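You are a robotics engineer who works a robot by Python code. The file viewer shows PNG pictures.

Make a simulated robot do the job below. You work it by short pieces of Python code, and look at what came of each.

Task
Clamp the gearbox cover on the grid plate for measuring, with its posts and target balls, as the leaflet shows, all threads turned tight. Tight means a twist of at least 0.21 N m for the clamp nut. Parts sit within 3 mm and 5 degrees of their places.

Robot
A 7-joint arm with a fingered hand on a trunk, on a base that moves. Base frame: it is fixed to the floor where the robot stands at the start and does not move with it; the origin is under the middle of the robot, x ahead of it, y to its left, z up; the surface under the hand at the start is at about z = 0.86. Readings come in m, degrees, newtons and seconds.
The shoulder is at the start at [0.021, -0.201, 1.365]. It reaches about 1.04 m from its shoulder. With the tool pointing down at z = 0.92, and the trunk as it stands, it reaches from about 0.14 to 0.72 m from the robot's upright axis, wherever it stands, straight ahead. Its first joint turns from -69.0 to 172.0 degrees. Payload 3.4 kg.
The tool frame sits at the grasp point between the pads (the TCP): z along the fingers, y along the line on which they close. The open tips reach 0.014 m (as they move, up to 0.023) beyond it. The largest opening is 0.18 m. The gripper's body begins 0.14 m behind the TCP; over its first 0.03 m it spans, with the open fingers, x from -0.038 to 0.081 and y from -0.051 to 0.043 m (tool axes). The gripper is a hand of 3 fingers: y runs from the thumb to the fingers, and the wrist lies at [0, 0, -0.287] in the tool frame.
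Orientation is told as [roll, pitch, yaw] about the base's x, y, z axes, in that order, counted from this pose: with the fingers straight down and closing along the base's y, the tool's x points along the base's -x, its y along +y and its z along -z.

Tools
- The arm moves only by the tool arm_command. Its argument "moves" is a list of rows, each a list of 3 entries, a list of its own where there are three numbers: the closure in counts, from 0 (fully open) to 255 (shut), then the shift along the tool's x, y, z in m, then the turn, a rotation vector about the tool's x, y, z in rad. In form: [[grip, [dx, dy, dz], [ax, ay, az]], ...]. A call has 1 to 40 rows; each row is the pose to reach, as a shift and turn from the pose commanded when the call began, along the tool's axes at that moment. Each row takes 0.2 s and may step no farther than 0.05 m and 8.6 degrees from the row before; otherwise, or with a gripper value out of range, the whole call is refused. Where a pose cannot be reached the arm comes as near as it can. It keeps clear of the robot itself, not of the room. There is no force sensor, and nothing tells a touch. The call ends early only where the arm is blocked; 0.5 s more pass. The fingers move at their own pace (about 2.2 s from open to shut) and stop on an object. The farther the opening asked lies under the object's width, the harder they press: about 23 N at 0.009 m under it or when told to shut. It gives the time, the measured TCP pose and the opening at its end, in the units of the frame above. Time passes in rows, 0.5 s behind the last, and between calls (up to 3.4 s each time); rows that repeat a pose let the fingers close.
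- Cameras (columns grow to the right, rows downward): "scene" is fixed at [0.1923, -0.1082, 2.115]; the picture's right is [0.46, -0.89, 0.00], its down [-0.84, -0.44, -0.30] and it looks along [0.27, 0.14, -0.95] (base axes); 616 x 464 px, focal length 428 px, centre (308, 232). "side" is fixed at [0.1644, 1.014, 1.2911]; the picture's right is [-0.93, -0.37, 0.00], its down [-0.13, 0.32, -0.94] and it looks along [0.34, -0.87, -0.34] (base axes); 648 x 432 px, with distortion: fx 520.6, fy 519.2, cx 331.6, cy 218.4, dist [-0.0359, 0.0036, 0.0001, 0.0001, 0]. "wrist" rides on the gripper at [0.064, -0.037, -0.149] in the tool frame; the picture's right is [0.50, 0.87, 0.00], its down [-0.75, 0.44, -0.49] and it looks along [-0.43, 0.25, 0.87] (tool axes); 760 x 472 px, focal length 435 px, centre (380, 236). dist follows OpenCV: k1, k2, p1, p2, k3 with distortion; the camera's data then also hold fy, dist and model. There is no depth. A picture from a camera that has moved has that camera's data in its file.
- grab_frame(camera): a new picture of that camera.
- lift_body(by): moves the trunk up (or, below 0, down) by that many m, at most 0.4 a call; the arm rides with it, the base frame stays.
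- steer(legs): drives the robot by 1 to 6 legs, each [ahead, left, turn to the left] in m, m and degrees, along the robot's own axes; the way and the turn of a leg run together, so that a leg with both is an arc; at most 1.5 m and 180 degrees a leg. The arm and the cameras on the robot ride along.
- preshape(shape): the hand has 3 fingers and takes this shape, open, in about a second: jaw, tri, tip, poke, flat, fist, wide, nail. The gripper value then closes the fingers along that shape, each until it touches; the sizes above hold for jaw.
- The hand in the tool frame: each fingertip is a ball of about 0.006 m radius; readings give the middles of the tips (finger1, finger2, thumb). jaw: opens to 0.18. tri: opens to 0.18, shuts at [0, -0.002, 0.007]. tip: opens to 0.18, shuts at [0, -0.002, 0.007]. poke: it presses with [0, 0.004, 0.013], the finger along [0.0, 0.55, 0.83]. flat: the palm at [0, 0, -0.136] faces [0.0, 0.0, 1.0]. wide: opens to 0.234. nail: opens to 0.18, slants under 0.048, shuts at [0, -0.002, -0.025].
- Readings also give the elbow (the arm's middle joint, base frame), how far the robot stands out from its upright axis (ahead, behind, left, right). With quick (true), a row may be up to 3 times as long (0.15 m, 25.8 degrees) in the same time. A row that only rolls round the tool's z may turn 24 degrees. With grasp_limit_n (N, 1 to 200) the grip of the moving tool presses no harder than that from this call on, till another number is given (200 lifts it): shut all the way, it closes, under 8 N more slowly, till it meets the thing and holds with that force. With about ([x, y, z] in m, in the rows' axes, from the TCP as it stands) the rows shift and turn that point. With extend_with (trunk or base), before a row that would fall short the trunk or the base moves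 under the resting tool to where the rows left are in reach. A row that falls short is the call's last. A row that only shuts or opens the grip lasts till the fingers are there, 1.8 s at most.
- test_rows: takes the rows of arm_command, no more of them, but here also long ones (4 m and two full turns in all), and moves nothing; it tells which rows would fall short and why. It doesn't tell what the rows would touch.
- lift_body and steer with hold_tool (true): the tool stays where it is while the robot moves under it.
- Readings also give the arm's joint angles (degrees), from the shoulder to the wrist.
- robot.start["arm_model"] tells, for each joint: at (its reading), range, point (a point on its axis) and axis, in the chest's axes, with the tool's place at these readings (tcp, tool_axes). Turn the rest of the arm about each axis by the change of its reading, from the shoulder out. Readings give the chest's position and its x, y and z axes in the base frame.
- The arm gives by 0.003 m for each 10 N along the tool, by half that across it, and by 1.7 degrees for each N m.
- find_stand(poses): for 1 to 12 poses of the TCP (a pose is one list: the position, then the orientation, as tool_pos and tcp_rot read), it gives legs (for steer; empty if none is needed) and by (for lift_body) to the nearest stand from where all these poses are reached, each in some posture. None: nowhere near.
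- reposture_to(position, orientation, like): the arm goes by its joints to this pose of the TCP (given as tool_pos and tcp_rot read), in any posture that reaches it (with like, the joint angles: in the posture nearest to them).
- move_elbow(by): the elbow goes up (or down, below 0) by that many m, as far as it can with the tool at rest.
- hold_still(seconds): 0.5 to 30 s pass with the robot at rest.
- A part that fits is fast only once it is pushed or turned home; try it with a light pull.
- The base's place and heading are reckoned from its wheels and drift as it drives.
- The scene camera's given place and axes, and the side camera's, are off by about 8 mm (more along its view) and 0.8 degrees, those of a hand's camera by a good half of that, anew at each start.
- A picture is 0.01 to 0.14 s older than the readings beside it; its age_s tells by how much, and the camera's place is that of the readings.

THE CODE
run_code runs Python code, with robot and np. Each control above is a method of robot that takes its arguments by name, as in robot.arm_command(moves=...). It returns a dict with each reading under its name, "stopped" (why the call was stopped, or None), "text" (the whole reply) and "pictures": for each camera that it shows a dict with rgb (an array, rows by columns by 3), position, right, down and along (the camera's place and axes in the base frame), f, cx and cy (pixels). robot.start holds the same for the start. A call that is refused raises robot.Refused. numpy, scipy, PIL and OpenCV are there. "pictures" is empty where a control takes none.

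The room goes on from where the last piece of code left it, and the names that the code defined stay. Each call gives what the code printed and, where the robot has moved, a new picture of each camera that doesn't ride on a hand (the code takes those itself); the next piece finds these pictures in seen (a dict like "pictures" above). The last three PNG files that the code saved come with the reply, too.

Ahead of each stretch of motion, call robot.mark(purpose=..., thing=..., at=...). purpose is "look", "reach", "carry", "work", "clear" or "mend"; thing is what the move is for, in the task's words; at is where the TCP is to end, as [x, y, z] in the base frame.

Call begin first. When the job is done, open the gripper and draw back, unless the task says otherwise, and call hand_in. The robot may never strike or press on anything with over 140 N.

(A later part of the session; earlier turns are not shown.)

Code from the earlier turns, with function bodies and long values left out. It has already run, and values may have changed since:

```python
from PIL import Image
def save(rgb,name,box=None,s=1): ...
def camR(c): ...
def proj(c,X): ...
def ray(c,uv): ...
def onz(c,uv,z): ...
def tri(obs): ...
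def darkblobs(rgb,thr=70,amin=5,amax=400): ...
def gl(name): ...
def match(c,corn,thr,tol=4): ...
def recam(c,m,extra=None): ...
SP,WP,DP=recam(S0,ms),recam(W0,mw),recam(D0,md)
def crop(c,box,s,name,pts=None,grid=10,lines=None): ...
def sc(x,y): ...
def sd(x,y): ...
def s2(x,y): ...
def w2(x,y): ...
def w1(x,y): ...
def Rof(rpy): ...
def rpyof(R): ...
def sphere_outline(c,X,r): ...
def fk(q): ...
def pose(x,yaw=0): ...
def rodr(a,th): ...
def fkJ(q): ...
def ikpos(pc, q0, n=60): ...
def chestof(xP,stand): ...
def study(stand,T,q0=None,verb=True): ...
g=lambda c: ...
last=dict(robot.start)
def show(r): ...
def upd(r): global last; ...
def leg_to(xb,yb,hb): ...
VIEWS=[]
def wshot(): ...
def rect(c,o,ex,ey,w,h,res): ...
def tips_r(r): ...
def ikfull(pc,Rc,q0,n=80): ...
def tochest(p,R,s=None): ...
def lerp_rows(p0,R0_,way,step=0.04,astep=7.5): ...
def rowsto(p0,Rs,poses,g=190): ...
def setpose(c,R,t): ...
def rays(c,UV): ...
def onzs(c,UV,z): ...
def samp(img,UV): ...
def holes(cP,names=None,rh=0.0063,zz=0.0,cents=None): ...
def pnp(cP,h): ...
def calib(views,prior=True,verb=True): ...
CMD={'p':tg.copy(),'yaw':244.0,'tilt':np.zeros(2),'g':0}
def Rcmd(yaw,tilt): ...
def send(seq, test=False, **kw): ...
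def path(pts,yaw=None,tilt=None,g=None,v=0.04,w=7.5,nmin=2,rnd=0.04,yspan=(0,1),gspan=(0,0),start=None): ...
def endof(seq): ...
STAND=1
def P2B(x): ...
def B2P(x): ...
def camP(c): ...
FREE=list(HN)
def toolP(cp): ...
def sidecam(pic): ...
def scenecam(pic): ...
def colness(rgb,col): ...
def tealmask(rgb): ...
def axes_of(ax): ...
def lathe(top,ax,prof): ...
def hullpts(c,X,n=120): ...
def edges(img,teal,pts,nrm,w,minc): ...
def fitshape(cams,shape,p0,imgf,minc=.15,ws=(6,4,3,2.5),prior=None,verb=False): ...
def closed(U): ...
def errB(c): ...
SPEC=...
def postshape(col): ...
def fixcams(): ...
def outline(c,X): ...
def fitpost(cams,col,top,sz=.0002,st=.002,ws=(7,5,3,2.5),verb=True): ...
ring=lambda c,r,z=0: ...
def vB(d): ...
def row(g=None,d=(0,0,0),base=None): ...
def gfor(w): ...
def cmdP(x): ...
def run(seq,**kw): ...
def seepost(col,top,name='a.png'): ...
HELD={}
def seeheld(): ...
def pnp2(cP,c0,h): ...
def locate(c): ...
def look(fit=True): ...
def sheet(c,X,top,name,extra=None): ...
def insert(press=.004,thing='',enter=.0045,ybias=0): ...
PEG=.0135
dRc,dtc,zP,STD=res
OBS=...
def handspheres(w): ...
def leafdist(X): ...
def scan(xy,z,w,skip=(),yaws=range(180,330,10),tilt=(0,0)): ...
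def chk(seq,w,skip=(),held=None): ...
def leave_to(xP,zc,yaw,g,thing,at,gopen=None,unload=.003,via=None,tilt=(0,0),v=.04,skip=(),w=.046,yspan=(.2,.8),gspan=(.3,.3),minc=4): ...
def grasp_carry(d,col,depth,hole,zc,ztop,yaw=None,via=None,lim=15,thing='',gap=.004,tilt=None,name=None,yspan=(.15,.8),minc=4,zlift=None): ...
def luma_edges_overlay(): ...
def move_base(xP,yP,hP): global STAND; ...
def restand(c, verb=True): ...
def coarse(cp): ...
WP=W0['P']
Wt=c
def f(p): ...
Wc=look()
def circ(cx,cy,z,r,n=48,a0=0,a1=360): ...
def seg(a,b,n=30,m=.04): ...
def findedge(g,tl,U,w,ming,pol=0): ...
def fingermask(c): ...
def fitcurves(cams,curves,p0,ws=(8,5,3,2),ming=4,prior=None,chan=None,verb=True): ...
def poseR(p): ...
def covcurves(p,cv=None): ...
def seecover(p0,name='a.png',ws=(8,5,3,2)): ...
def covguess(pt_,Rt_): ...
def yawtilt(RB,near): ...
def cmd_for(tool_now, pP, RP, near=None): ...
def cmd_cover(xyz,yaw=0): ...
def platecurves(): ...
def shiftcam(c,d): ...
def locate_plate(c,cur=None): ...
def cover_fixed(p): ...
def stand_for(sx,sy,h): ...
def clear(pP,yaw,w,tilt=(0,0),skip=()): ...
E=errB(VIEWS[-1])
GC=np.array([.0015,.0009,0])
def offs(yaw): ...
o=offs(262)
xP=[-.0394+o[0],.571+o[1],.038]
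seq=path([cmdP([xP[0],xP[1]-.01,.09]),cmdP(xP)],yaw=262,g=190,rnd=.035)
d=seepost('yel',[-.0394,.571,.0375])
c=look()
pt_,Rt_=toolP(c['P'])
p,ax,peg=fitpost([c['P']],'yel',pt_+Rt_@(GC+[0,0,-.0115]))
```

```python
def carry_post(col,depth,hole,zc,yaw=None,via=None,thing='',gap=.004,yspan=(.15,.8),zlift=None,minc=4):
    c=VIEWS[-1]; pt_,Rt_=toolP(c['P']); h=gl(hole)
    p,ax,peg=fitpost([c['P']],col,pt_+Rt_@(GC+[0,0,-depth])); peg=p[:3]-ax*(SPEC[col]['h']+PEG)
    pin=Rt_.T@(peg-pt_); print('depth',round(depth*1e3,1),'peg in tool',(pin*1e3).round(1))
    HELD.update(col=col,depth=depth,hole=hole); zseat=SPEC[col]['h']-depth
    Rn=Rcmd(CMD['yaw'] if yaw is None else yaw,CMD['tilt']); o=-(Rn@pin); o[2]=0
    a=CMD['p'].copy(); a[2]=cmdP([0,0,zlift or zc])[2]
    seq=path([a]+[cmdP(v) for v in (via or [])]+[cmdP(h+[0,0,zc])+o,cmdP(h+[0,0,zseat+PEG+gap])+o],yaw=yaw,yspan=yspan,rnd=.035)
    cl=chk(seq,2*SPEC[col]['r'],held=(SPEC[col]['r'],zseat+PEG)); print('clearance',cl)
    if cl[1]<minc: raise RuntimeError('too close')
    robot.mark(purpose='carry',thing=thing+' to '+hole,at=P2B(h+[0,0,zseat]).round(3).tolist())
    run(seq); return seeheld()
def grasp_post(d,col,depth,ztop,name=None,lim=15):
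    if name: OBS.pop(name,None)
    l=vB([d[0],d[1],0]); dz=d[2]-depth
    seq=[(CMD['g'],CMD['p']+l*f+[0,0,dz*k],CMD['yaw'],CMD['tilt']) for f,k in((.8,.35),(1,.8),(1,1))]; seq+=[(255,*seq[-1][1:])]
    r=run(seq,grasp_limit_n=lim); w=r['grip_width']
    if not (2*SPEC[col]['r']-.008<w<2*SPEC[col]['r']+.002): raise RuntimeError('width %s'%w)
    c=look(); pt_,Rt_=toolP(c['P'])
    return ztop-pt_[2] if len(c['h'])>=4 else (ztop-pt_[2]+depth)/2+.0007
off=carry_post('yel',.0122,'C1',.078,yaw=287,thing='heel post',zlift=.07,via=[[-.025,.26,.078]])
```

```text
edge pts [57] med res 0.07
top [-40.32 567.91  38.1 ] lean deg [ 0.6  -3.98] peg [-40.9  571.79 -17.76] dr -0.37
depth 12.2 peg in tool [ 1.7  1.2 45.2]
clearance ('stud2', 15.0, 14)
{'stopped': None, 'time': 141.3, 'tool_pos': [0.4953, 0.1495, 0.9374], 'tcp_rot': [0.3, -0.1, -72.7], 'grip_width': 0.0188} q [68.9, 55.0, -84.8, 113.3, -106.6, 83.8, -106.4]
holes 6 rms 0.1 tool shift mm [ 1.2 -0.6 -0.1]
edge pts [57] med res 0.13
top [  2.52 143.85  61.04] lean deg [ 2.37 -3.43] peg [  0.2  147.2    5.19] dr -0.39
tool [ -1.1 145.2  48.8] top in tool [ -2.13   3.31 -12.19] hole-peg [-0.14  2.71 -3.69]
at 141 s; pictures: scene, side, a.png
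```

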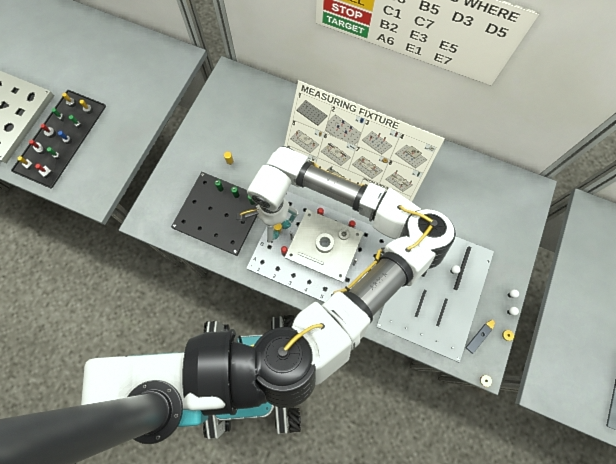

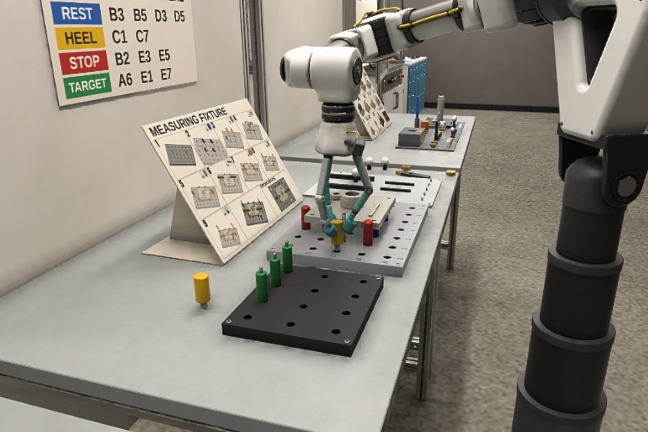

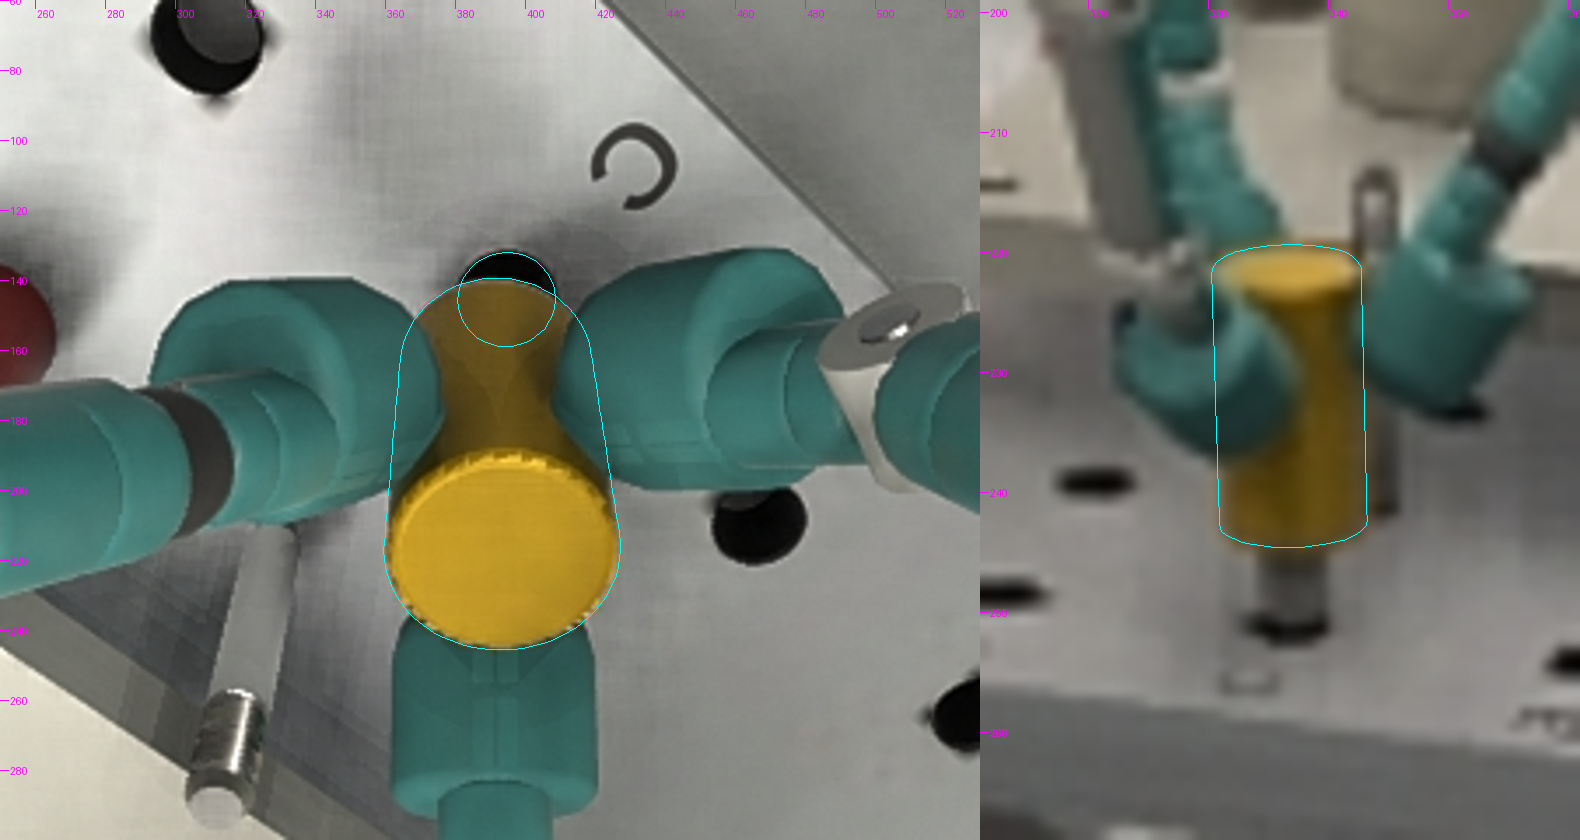

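```python
HELD['depth']=.0113; off=seeheld()
ok=insert(thing='heel post',ybias=-.0007)
```

```text
holes 6 rms 0.101 tool shift mm [ 1.2 -0.6 -0.1]
edge pts [57] med res 0.14
top [  2.92 143.47  60.14] lean deg [ 2.63 -3.57] peg [  0.35 146.97   4.31] dr -0.32
tool [ -1.1 145.2  48.8] top in tool [ -2.58   3.62 -11.29] hole-peg [-0.29  2.94 -2.81]
{'stopped': None, 'time': 142.6, 'tool_pos': [0.4954, 0.154, 0.9288], 'tcp_rot': [0.3, -0.1, -72.7], 'grip_width': 0.0192} q [68.4, 54.4, -85.1, 112.4, -107.2, 83.2, -106.5]
holes 6 rms 0.081 tool shift mm [ 1.3 -1.1 -0.4]
edge pts [58] med res 0.08
top [  3.6  146.73  52.52] lean deg [ 3.39 -3.56] peg [  0.29 150.21  -3.27] dr -0.33
tool [ -0.3 148.7  41.2] short -0.3
{'stopped': None, 'time': 143.5, 'tool_pos': [0.494, 0.1564, 0.9206], 'tcp_rot': [0.4, -0.2, -72.8], 'grip_width': 0.0204} q [67.6, 53.6, -85.5, 111.9, -108.3, 82.6, -106.0]
holes 6 rms 0.064 tool shift mm [ 1.5 -1.3  0.3]
edge pts [56] med res 0.07
top [  0.29 150.18  44.  ] lean deg [-0.17  0.  ] peg [  0.46 150.18 -12.  ] dr -0.26
tool [ -2.7 151.6  31.9] seat would be 32.7
at 144 s; pictures: scene, side, a.png, b.png
```

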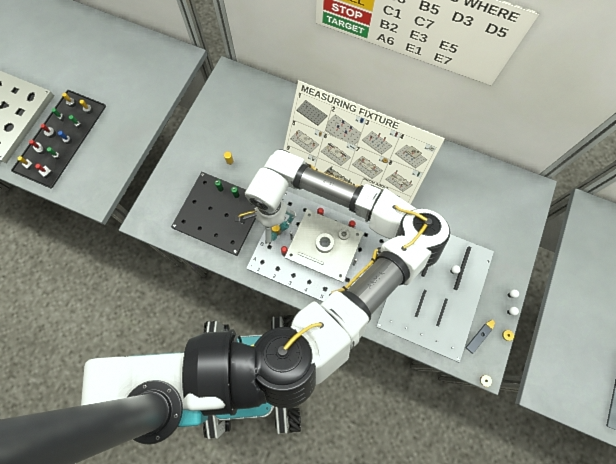

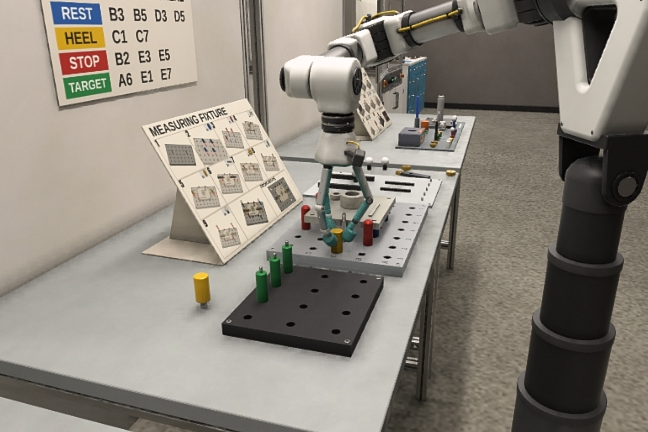

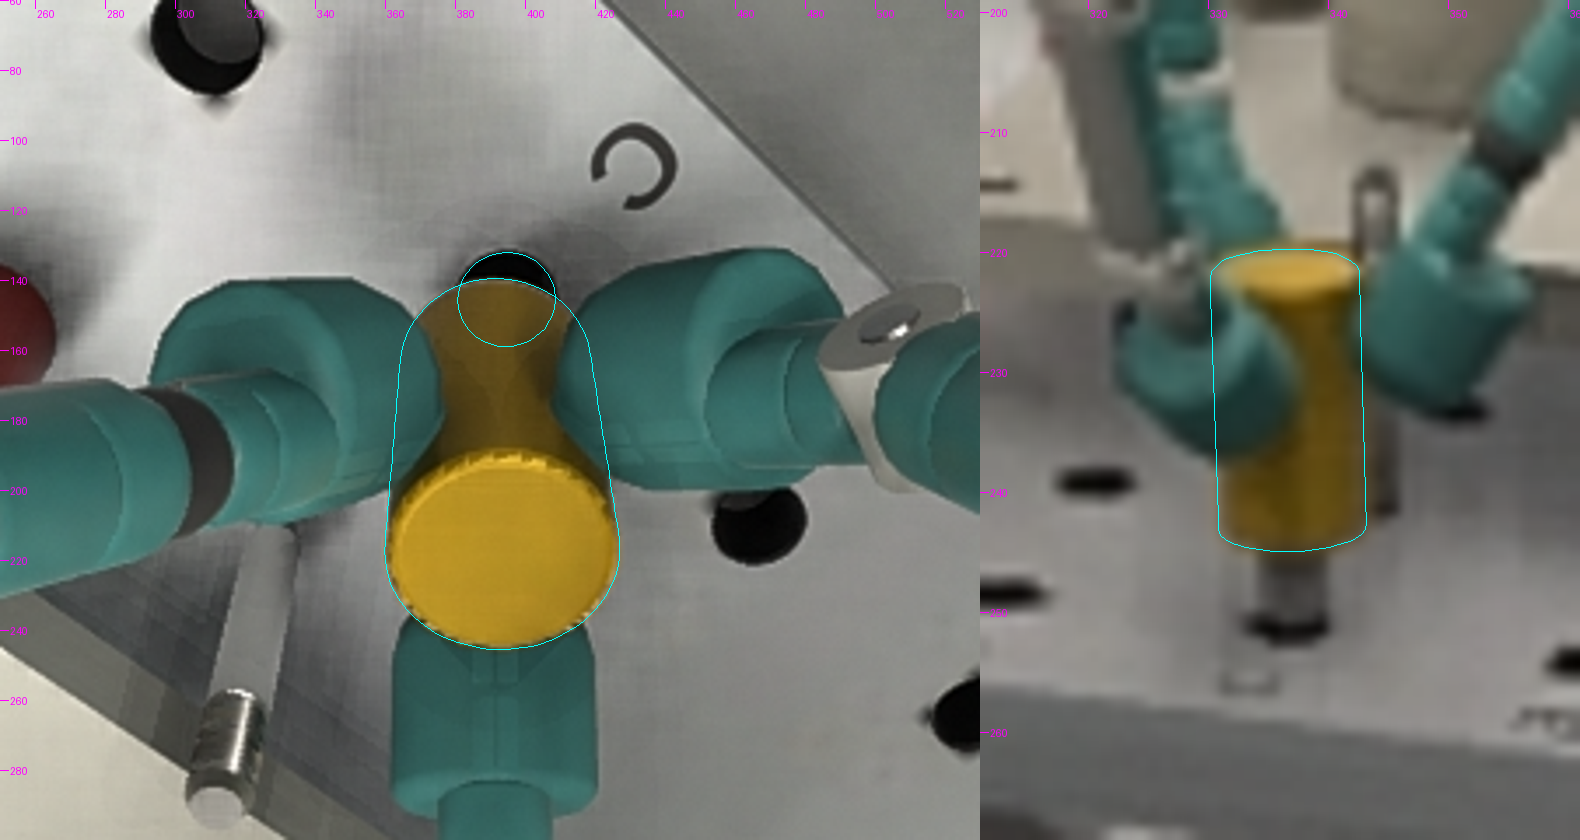

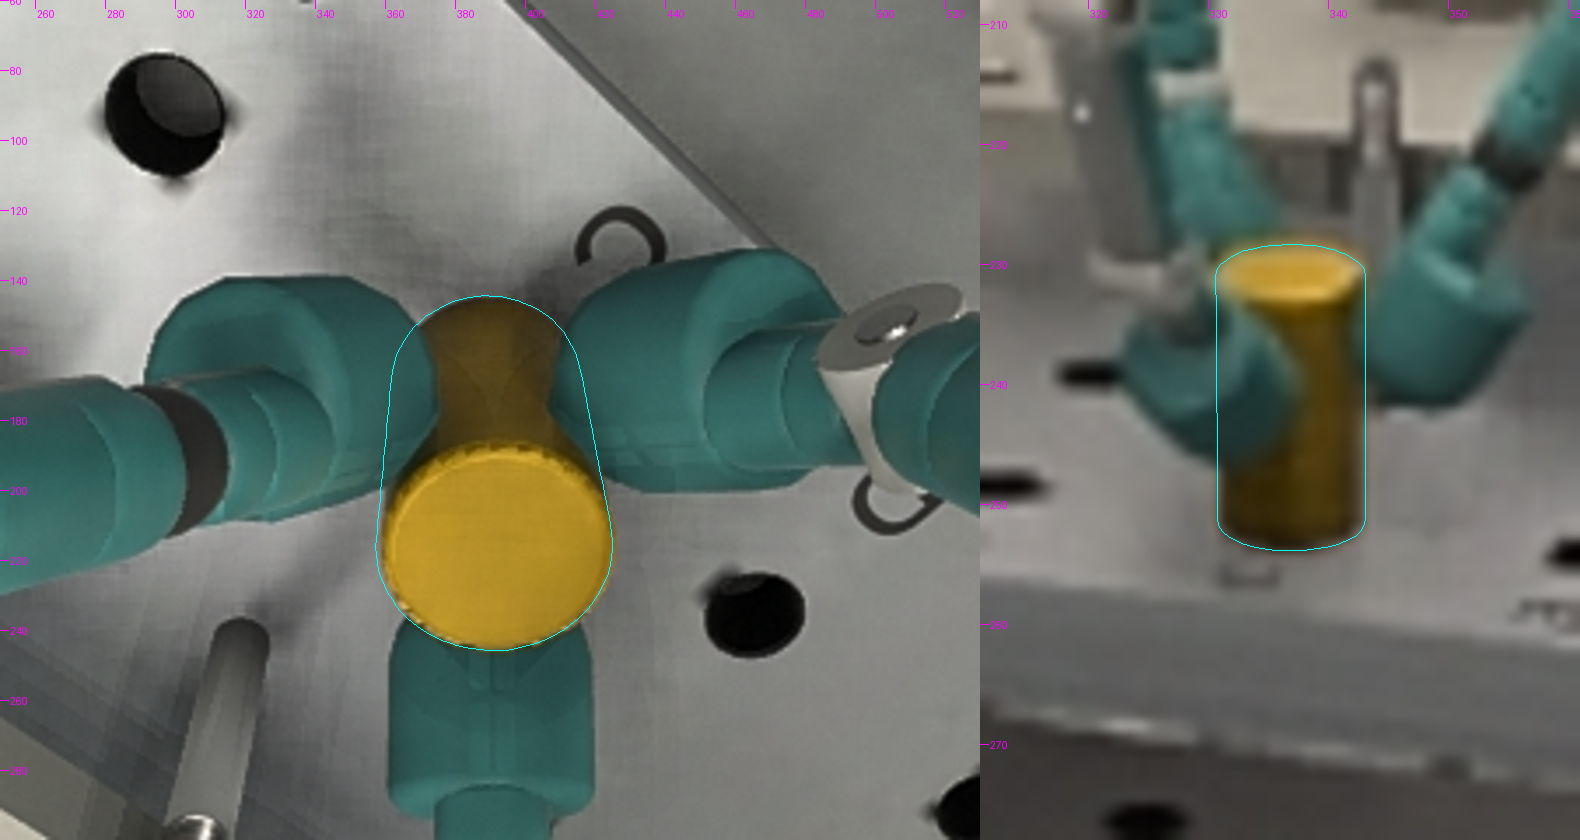

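```python
OBS['C1']=(0,.15,.012,.044); GC=np.array([.001,.0012,0]); E=np.array([-.0028,.0015,0])
o=offs(262)
leave_to([.1587+o[0],.3856+o[1],.037],.097,262,190,('heel post in C1','heel post (yellow)'),[.1587,.3856,.027],gopen=194,skip=('C1','yel2'),w=.044,yspan=(.3,.8))
d=seepost('yel',[.1587,.3856,.0375])
```

```text
clearance ('stud2', 15.0, 0) 13
{'stopped': None, 'time': 145.0, 'tool_pos': [0.4937, 0.1552, 0.9197], 'tcp_rot': [0.3, -0.2, -72.8], 'grip_width': 0.0435} q [67.5, 53.8, -85.5, 111.8, -108.2, 82.4, -106.3]
{'stopped': None, 'time': 148.2, 'tool_pos': [0.633, 0.4038, 0.9268], 'tcp_rot': [0.0, 0.0, -97.6], 'grip_width': 0.0462} q [74.3, 15.2, -80.9, 50.7, -105.3, 83.9, -105.2]
no holes
edge pts [120] med res 0.08
top [158.61 386.77  37.5 ] lean deg [-0.05 -0.09] peg [158.67 386.86 -18.5 ] dr -0.35
tool [157.9 387.9  38.9] post top - tool [-0.65 -1.84 -1.41]
at 148 s; pictures: scene, side, a.png
```

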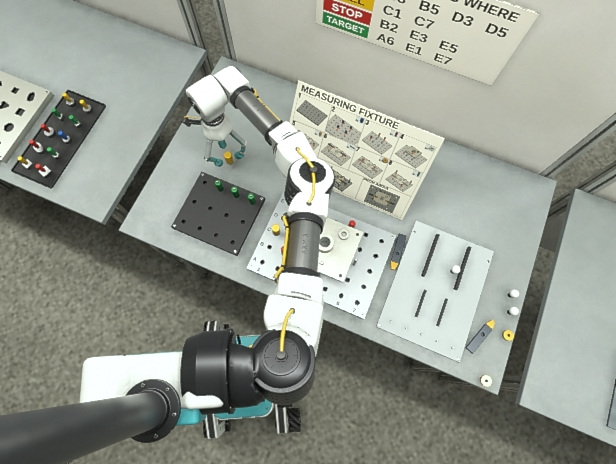

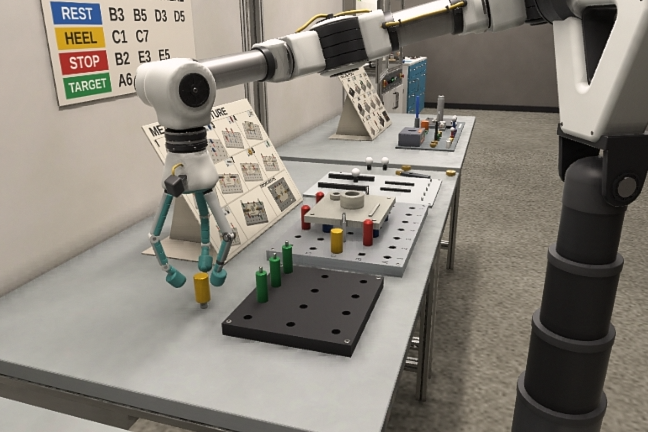

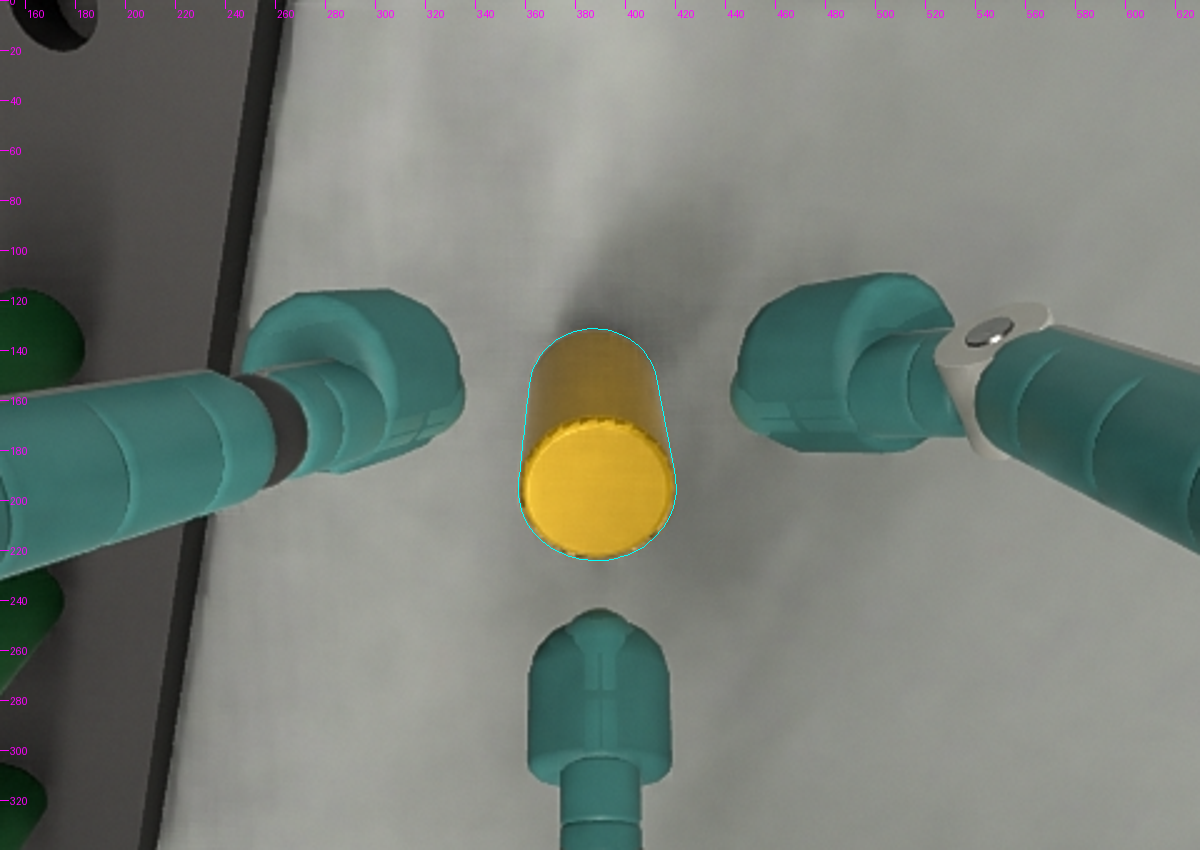

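```python
d[0]=-.0002; d[1]=-.0012
dep=grasp_post(d,'yel',.011,.0375,'yel2')
off=carry_post('yel',dep,'C7',.128,yaw=246,thing='heel post',zlift=.09,via=[[.12,.2,.128]])
```

```text
{'stopped': None, 'time': 150.8, 'tool_pos': [0.6328, 0.4026, 0.9128], 'tcp_rot': [0.0, 0.0, -97.6], 'grip_width': 0.0222} q [73.3, 15.1, -81.2, 50.1, -105.6, 82.7, -105.5]
no holes
edge pts [59] med res 0.07
top [154.5  385.03  37.28] lean deg [-1.51 -1.28] peg [155.97 386.28 -18.69] dr -0.22
depth 12.6 peg in tool [ 0.5 -0.1 44.8]
clearance ('held/boss', 11.1, 14)
{'stopped': None, 'time': 156.5, 'tool_pos': [0.5256, -0.1452, 0.9357], 'tcp_rot': [0.1, 0.1, -113.7], 'grip_width': 0.023} q [60.8, 100.7, -86.7, 118.7, -98.6, 64.9, -104.0]
holes 4 rms 0.16 tool shift mm [ 2.  -1.5 -0.5]
edge pts [58] med res 0.06
top [   1.42 -150.53   60.72] lean deg [-1.13 -0.71] peg [   2.53 -149.83    4.73] dr -0.37
tool [   2.9 -150.6   48.1] top in tool [ -0.56  -1.32 -12.63] hole-peg [-2.56 -0.18 -3.23]
at 157 s; pictures: scene, side, a.png
```

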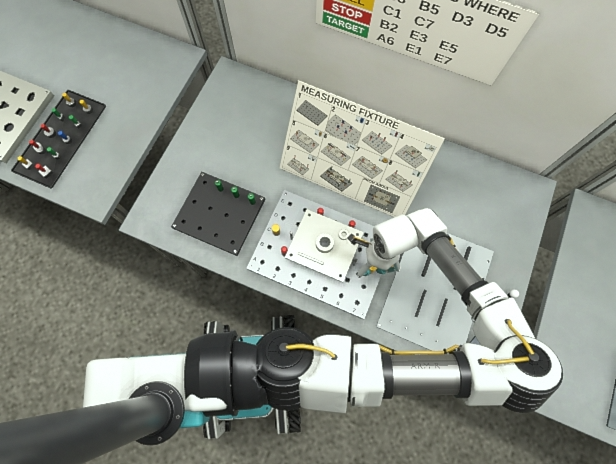

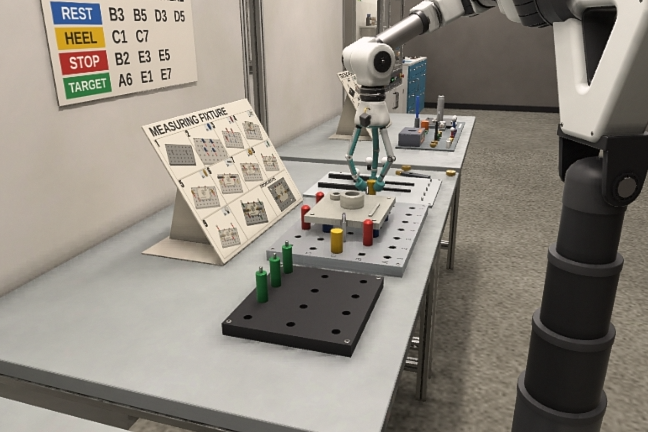

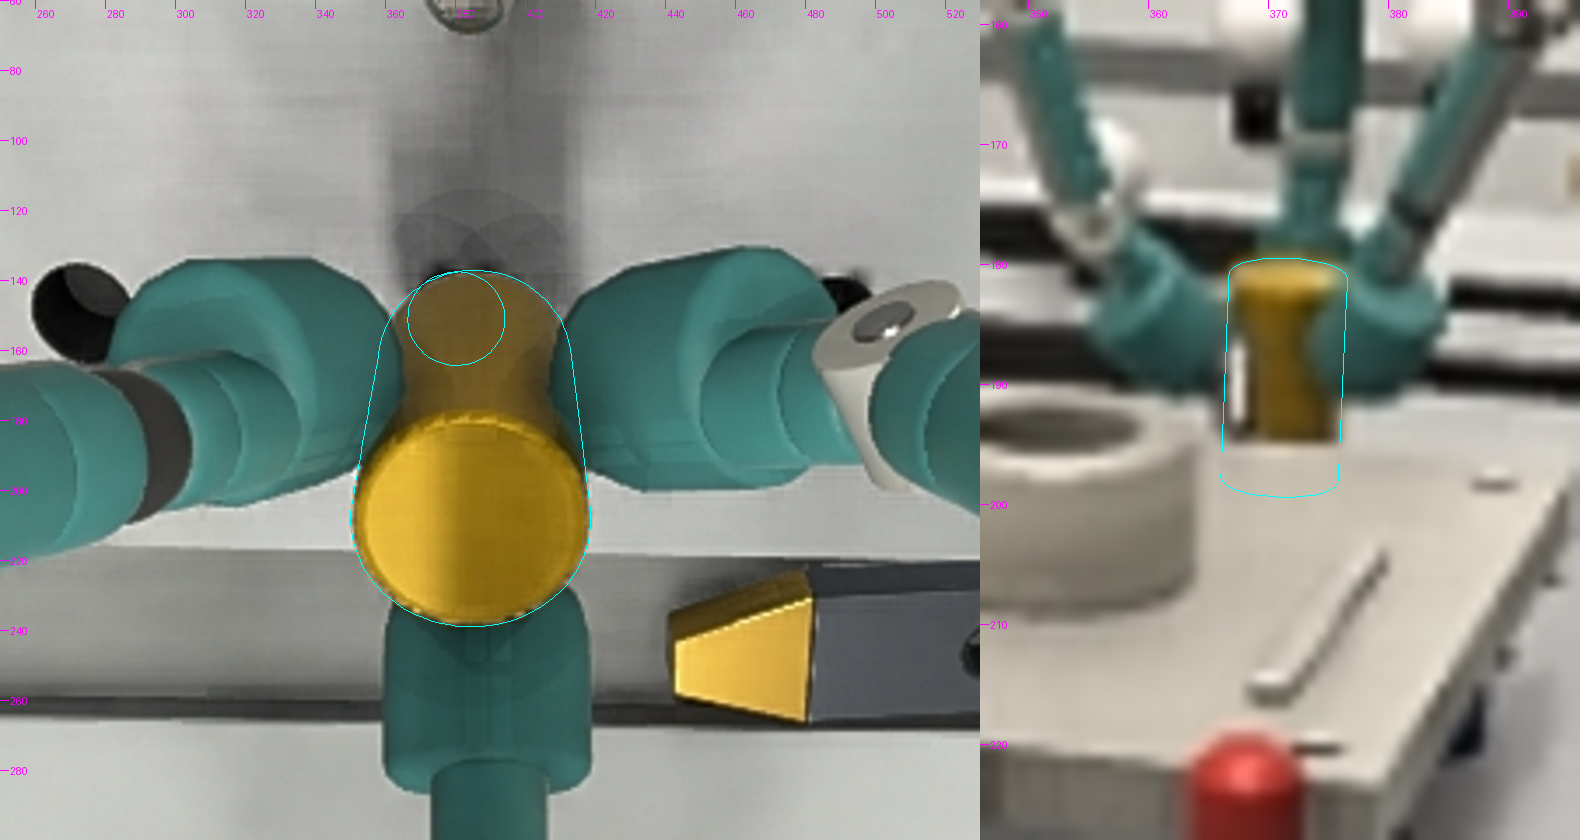

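```python
Wh=VIEWS[-1]
HELD['off'][0]=-.0023
ok=insert(thing='heel post',ybias=0)
crop(VIEWS[-1]['P'],(0,0,760,472),2,'a.png',grid=50)
```

```text
{'stopped': None, 'time': 157.6, 'tool_pos': [0.523, -0.1452, 0.9302], 'tcp_rot': [0.1, 0.1, -113.7], 'grip_width': 0.023} q [60.2, 100.3, -87.3, 118.8, -99.4, 64.1, -103.4]
holes 5 rms 0.162 tool shift mm [ 0.8 -0.3  0.8]
edge pts [59] med res 0.05
top [  -1.32 -149.32   54.23] lean deg [-1.54  0.28] peg [   0.18 -149.59   -1.74] dr -0.37
tool [   0.2 -149.7   41.6] short 1.3
{'stopped': None, 'time': 158.7, 'tool_pos': [0.5236, -0.1455, 0.9189], 'tcp_rot': [0.2, 0.2, -113.7], 'grip_width': 0.0228} q [59.3, 99.5, -88.0, 117.7, -99.9, 62.5, -103.4]
holes 4 rms 0.138 tool shift mm [ 1.4 -0.2  0.6]
edge pts [59] med res 0.06
top [   0.15 -149.99   44.  ] lean deg [-0.09 -0.04] peg [   0.24 -149.95  -12.  ] dr -0.33
tool [   1.2 -150.2   30.8] seat would be 31.4
at 159 s; pictures: scene, side, b.png, a.png
```

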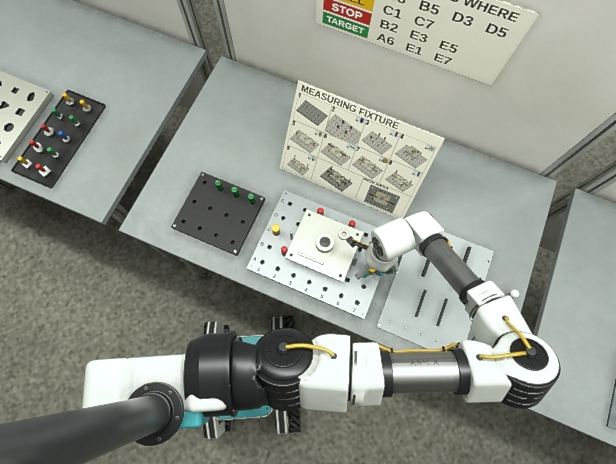

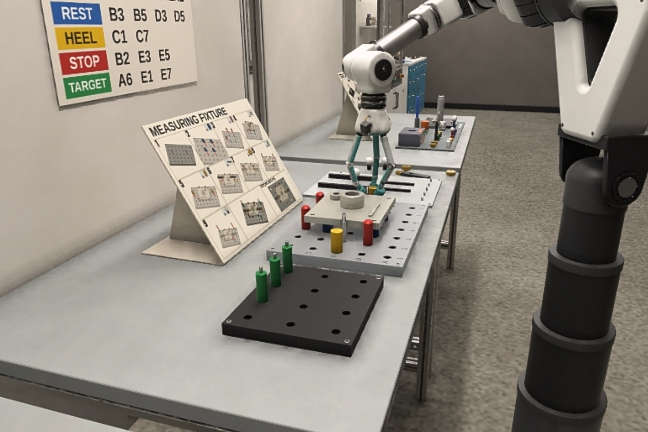

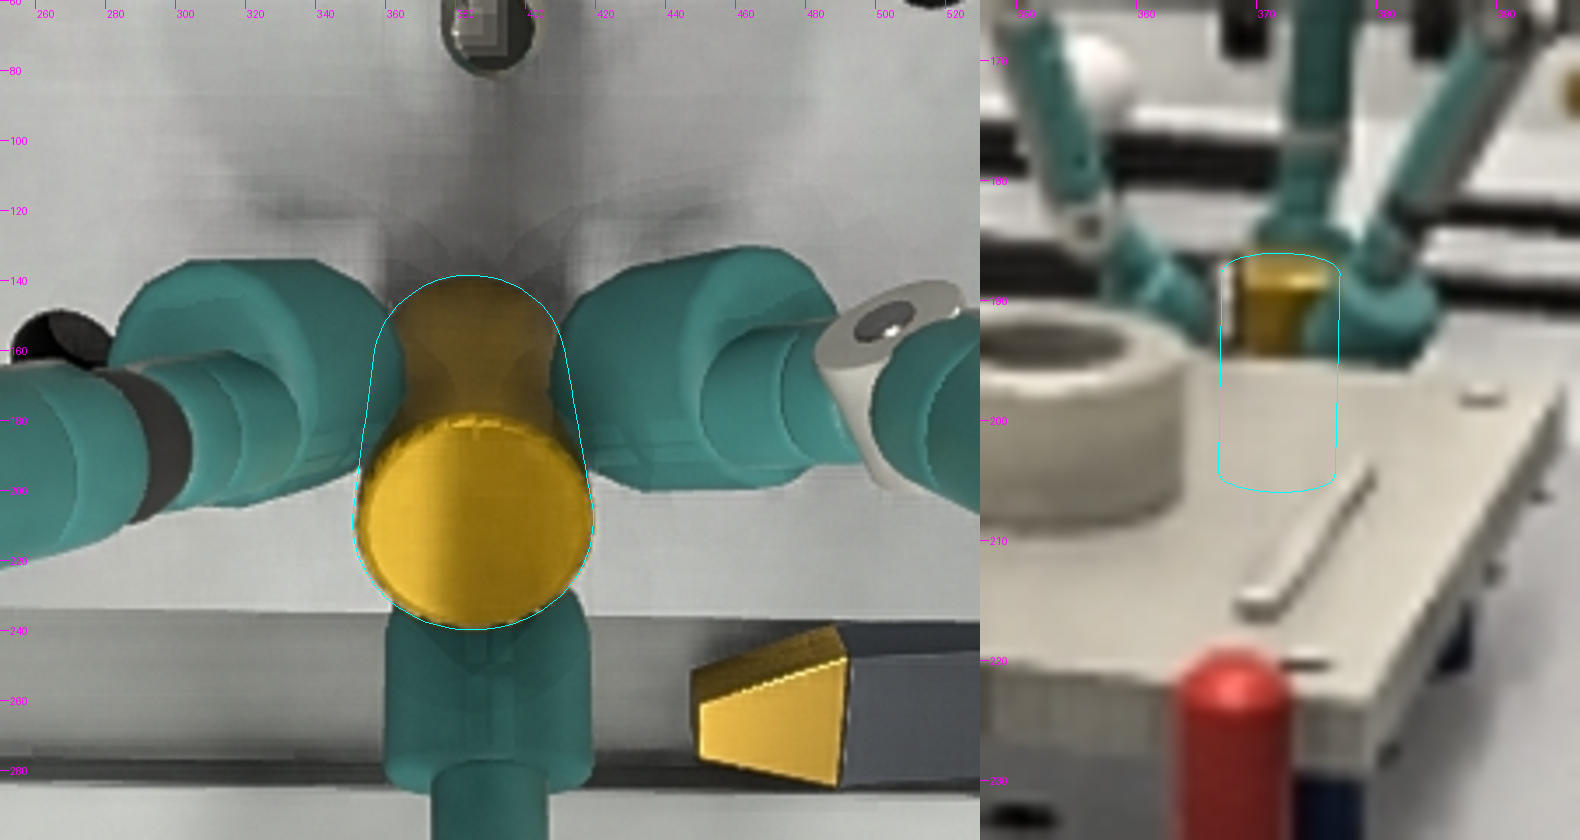

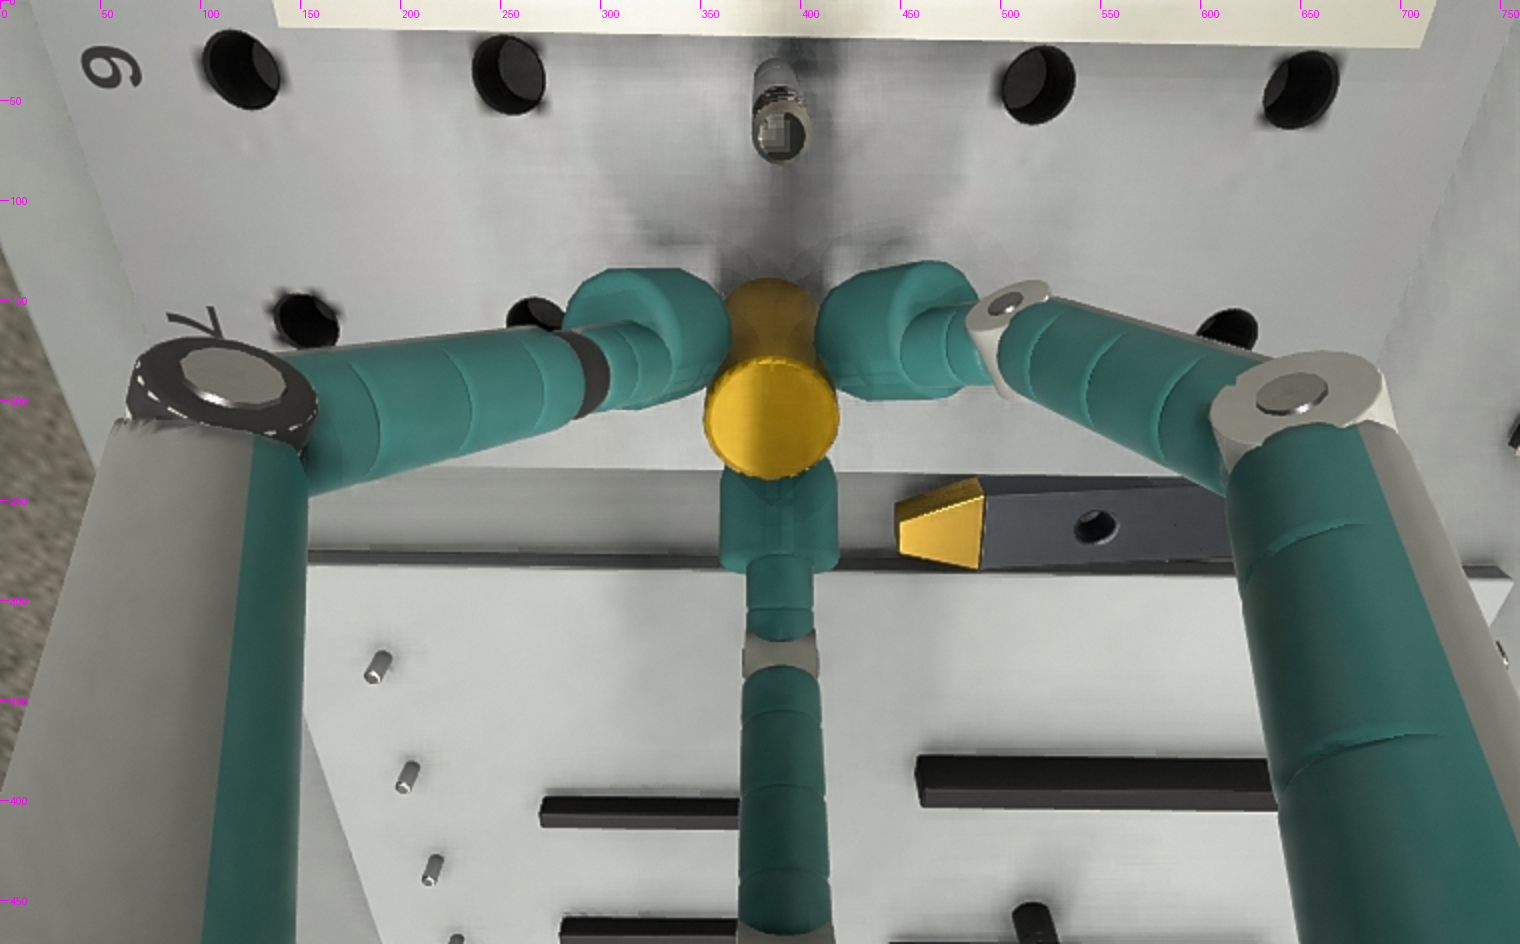

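```python
OBS['C7']=(0,-.15,.012,.044); Wi=VIEWS[-1]
crop(Wi['P'],(420,210,640,310),7,'a.png',grid=10); crop(Wt['P'],(170,0,320,140),7,'b.png'); crop(Wt['P'],(390,320,560,420),8,'c.png')
```

```text
at 159 s; pictures: a.png, b.png, c.png
```

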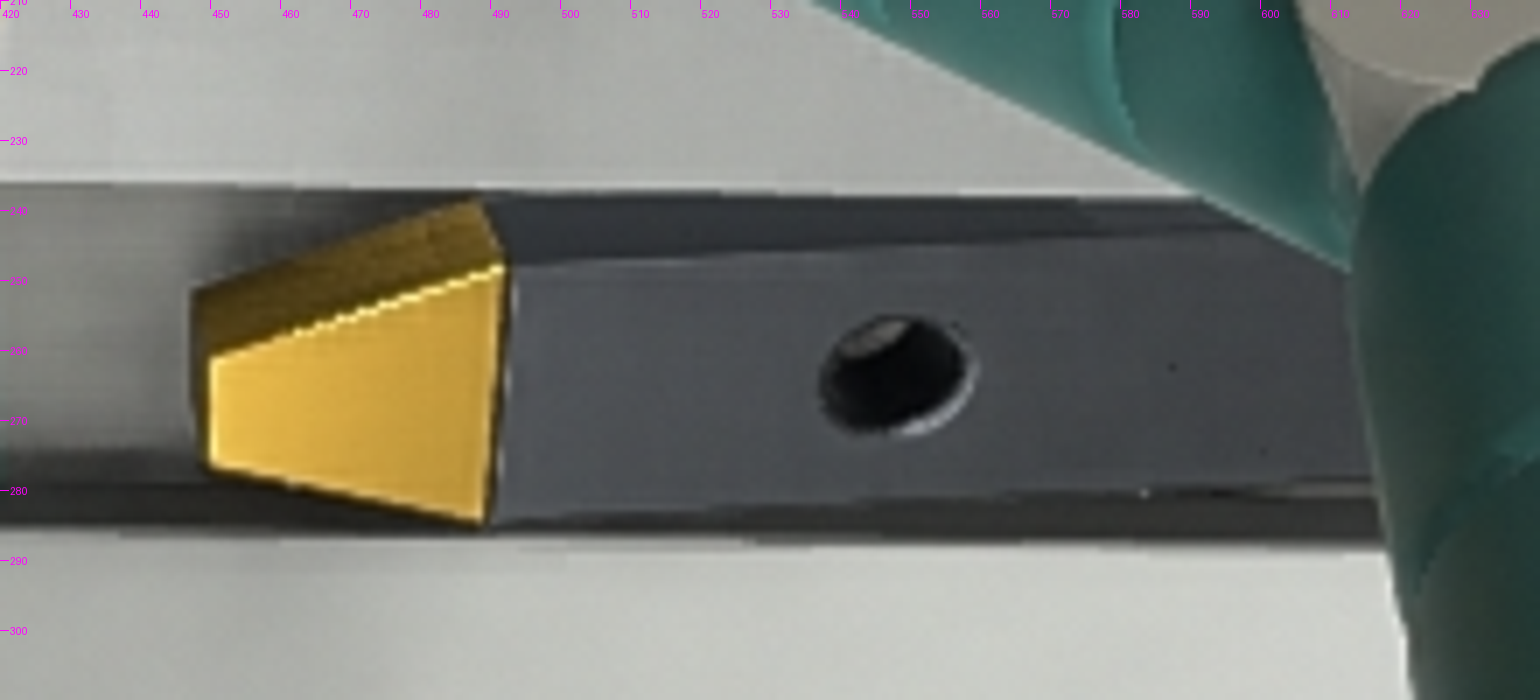

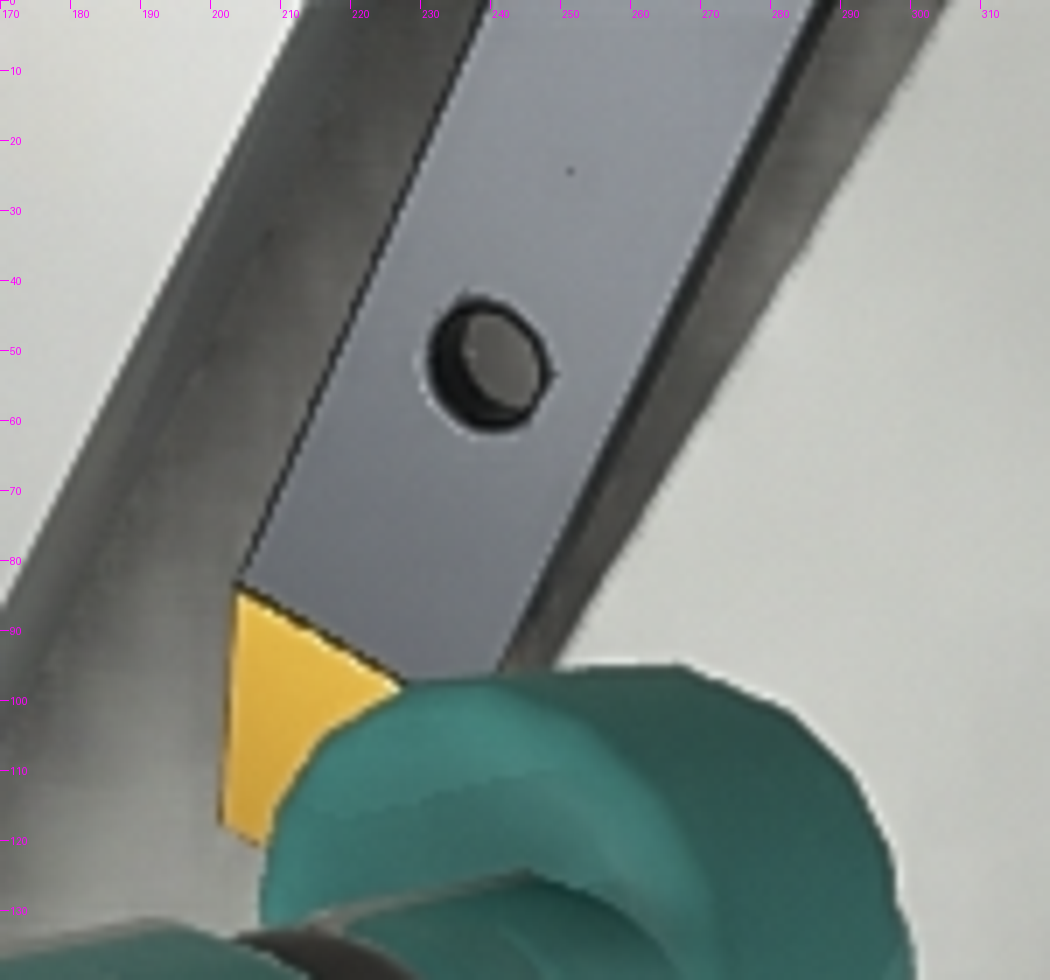

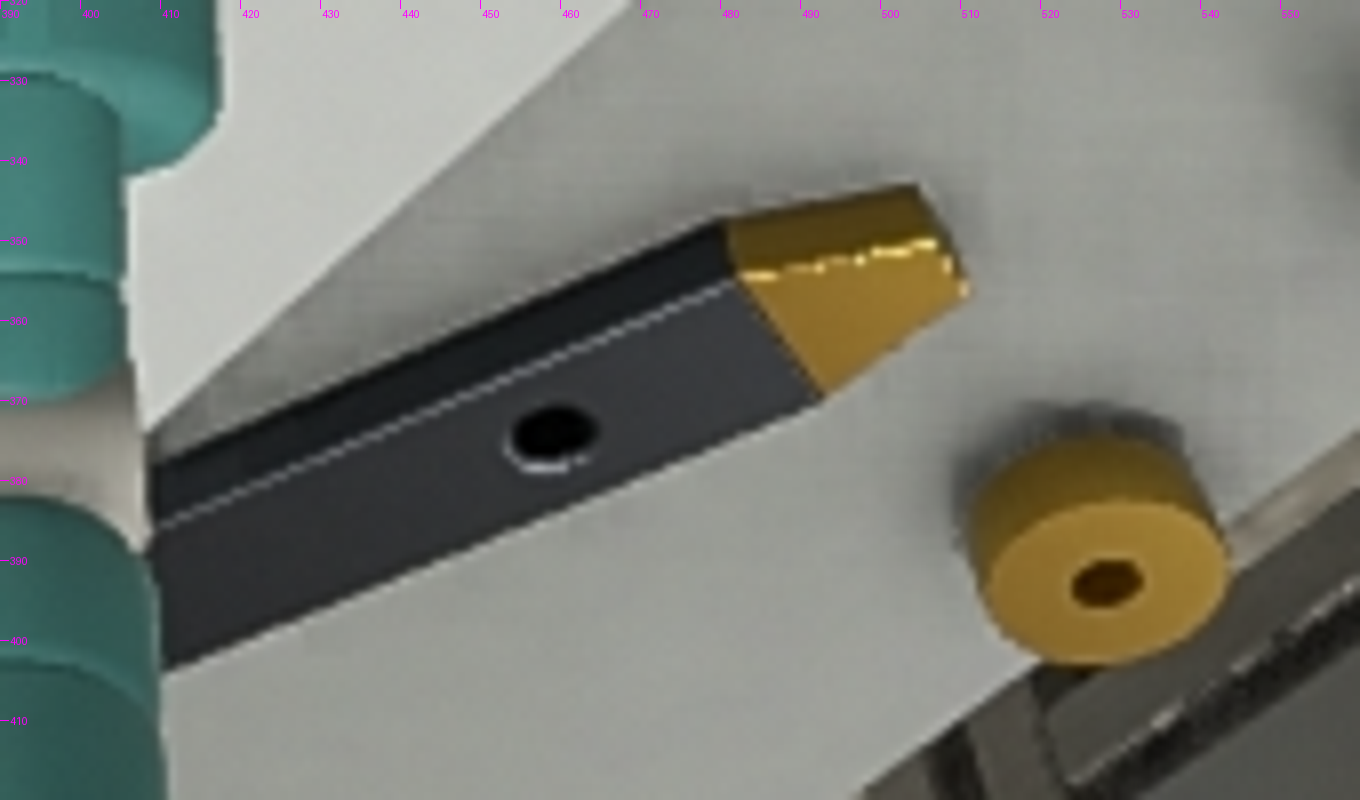

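```python
SV=np.array([-.063,.031,.053,.012,.0055,.005,.008])
def strapcurves(p,sv=None,bottom=None):
    x0,x1,x2,w,wn,hr,th=SV if sv is None else sv
    C=[seg([x0,w,0],[x1,w,0],36),seg([x0,-w,0],[x1,-w,0],36),seg([x0,w,0],[x0,-w,0],10,.12),seg([x1,w,0],[x1,-w,0],10,.12),seg([x1,w,0],[x2,wn,0],10,.12),seg([x1,-w,0],[x2,-wn,0],10,.12),seg([x2,wn,0],[x2,-wn,0],6,.2),circ(0,0,0,hr,28)]
    if bottom: C+=[seg([x1,w*bottom,-th],[x2,wn*bottom,-th],10,.12),seg([x0,w*bottom,-th],[x1,w*bottom,-th],20)]
    R=poseR(p); return [c@R.T+p[:3] for c in C]
hB=tri([(Wi['P'],(547.5,263.3)),(Wt['P'],(239.5,52)),(WP,(433,315))]); nB=tri([(Wi['P'],(491.5,248)),(Wt['P'],(203.6,84)),(WP,(449.7,301.5))]); print(hB,nB)
hA=tri([(Wt['P'],(459,374.5)),(WP,w2(463,438)),(Wc['P'],(199,460))]); print(hA, tri([(Wt['P'],(509,353.5)),(WP,w2(383,526))]))
pB=np.r_[hB,0,0,np.radians(184)/10]; pA=np.r_[hA,0,0,np.radians(-22)/10]
pr=lambda q:q[3:5]/.0003
pB=fitcurves([Wi['P'],Wt['P'],WP,Wh['P']],lambda p,i:strapcurves(p),pB,ws=(4,3,2),prior=pr)
q=fitcurves([Wi['P'],Wt['P'],WP,Wh['P']],lambda p,i:strapcurves(p[:6],np.r_[p[6:12],.008]),np.r_[pB,SV[:6]],ws=(3,2,1.5),prior=pr)
print((q[:3]*1e3).round(1),np.degrees(q[3:6]*10).round(2),(q[6:]*1e3).round(2)); pB=q[:6]; SV[:6]=q[6:12]
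pA=fitcurves([Wt['P'],WP,SP],lambda p,i:strapcurves(p),pA,ws=(5,3,2,1.5),prior=pr); print((pA[:3]*1e3).round(1),np.degrees(pA[3:6]*10).round(2))
crop(Wi['P'],(420,210,640,310),6,'a.png',grid=10,lines=[proj(Wi['P'],X) for X in strapcurves(pB,bottom=-1)])
crop(Wt['P'],(390,320,560,420),7,'b.png',lines=[proj(Wt['P'],X) for X in strapcurves(pA,bottom=1)])
print('tray edge',onzs(Wi['P'],[(170,282),(740,288)],-.014),onzs(WP,[(1027/2,346/2),(637/2,156/2),(480/2,560/2)],-.014))
def topview(c,x0,x1,y0,y1,z,res=.0002):
    return Image.fromarray(rect(c,np.array([x0,y1,z]),np.array([0,-1.,0]),np.array([1.,0,0]),y1-y0,x1-x0,res))
a=topview(Wt['P'],-.0,.19,-.28,-.14,-.012); b=topview(WP,-.0,.19,-.28,-.14,-.012); im=Image.new('RGB',(a.width*2,a.height)); im.paste(a,(0,0)); im.paste(b,(a.width,0)); im.save('c.png')
```

```text
[ 0.08831509 -0.20798964 -0.01252196] [ 0.05697312 -0.19882494 -0.01227792]
[-0.03985573 -0.51251607 -0.01284153] [ 0.00852    -0.5303123  -0.01284569]
pts [np.int64(99), np.int64(90), np.int64(111), np.int64(98)] med 0.39
pts [np.int64(110), np.int64(88), np.int64(131), np.int64(107)] med 0.2
[  87.7 -208.2  -12.5] [ 1.0000e-02 -3.0000e-01  1.8457e+02] [-62.09  29.9   51.26  11.63   5.17   5.26]
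pts [np.int64(130), np.int64(138), np.int64(98)] med 0.18
[ -39.6 -512.5  -12.3] [ -2.81   0.63 -19.86]
tray edge [[-0.11544918 -0.2247093  -0.014     ]
 [ 0.19802243 -0.22334224 -0.014     ]] [[-0.14036885 -0.22766325 -0.014     ]
 [-0.14023491 -0.47390871 -0.014     ]
 [ 0.14989626 -0.47303869 -0.014     ]]
at 159 s; pictures: a.png, b.png, c.png
```

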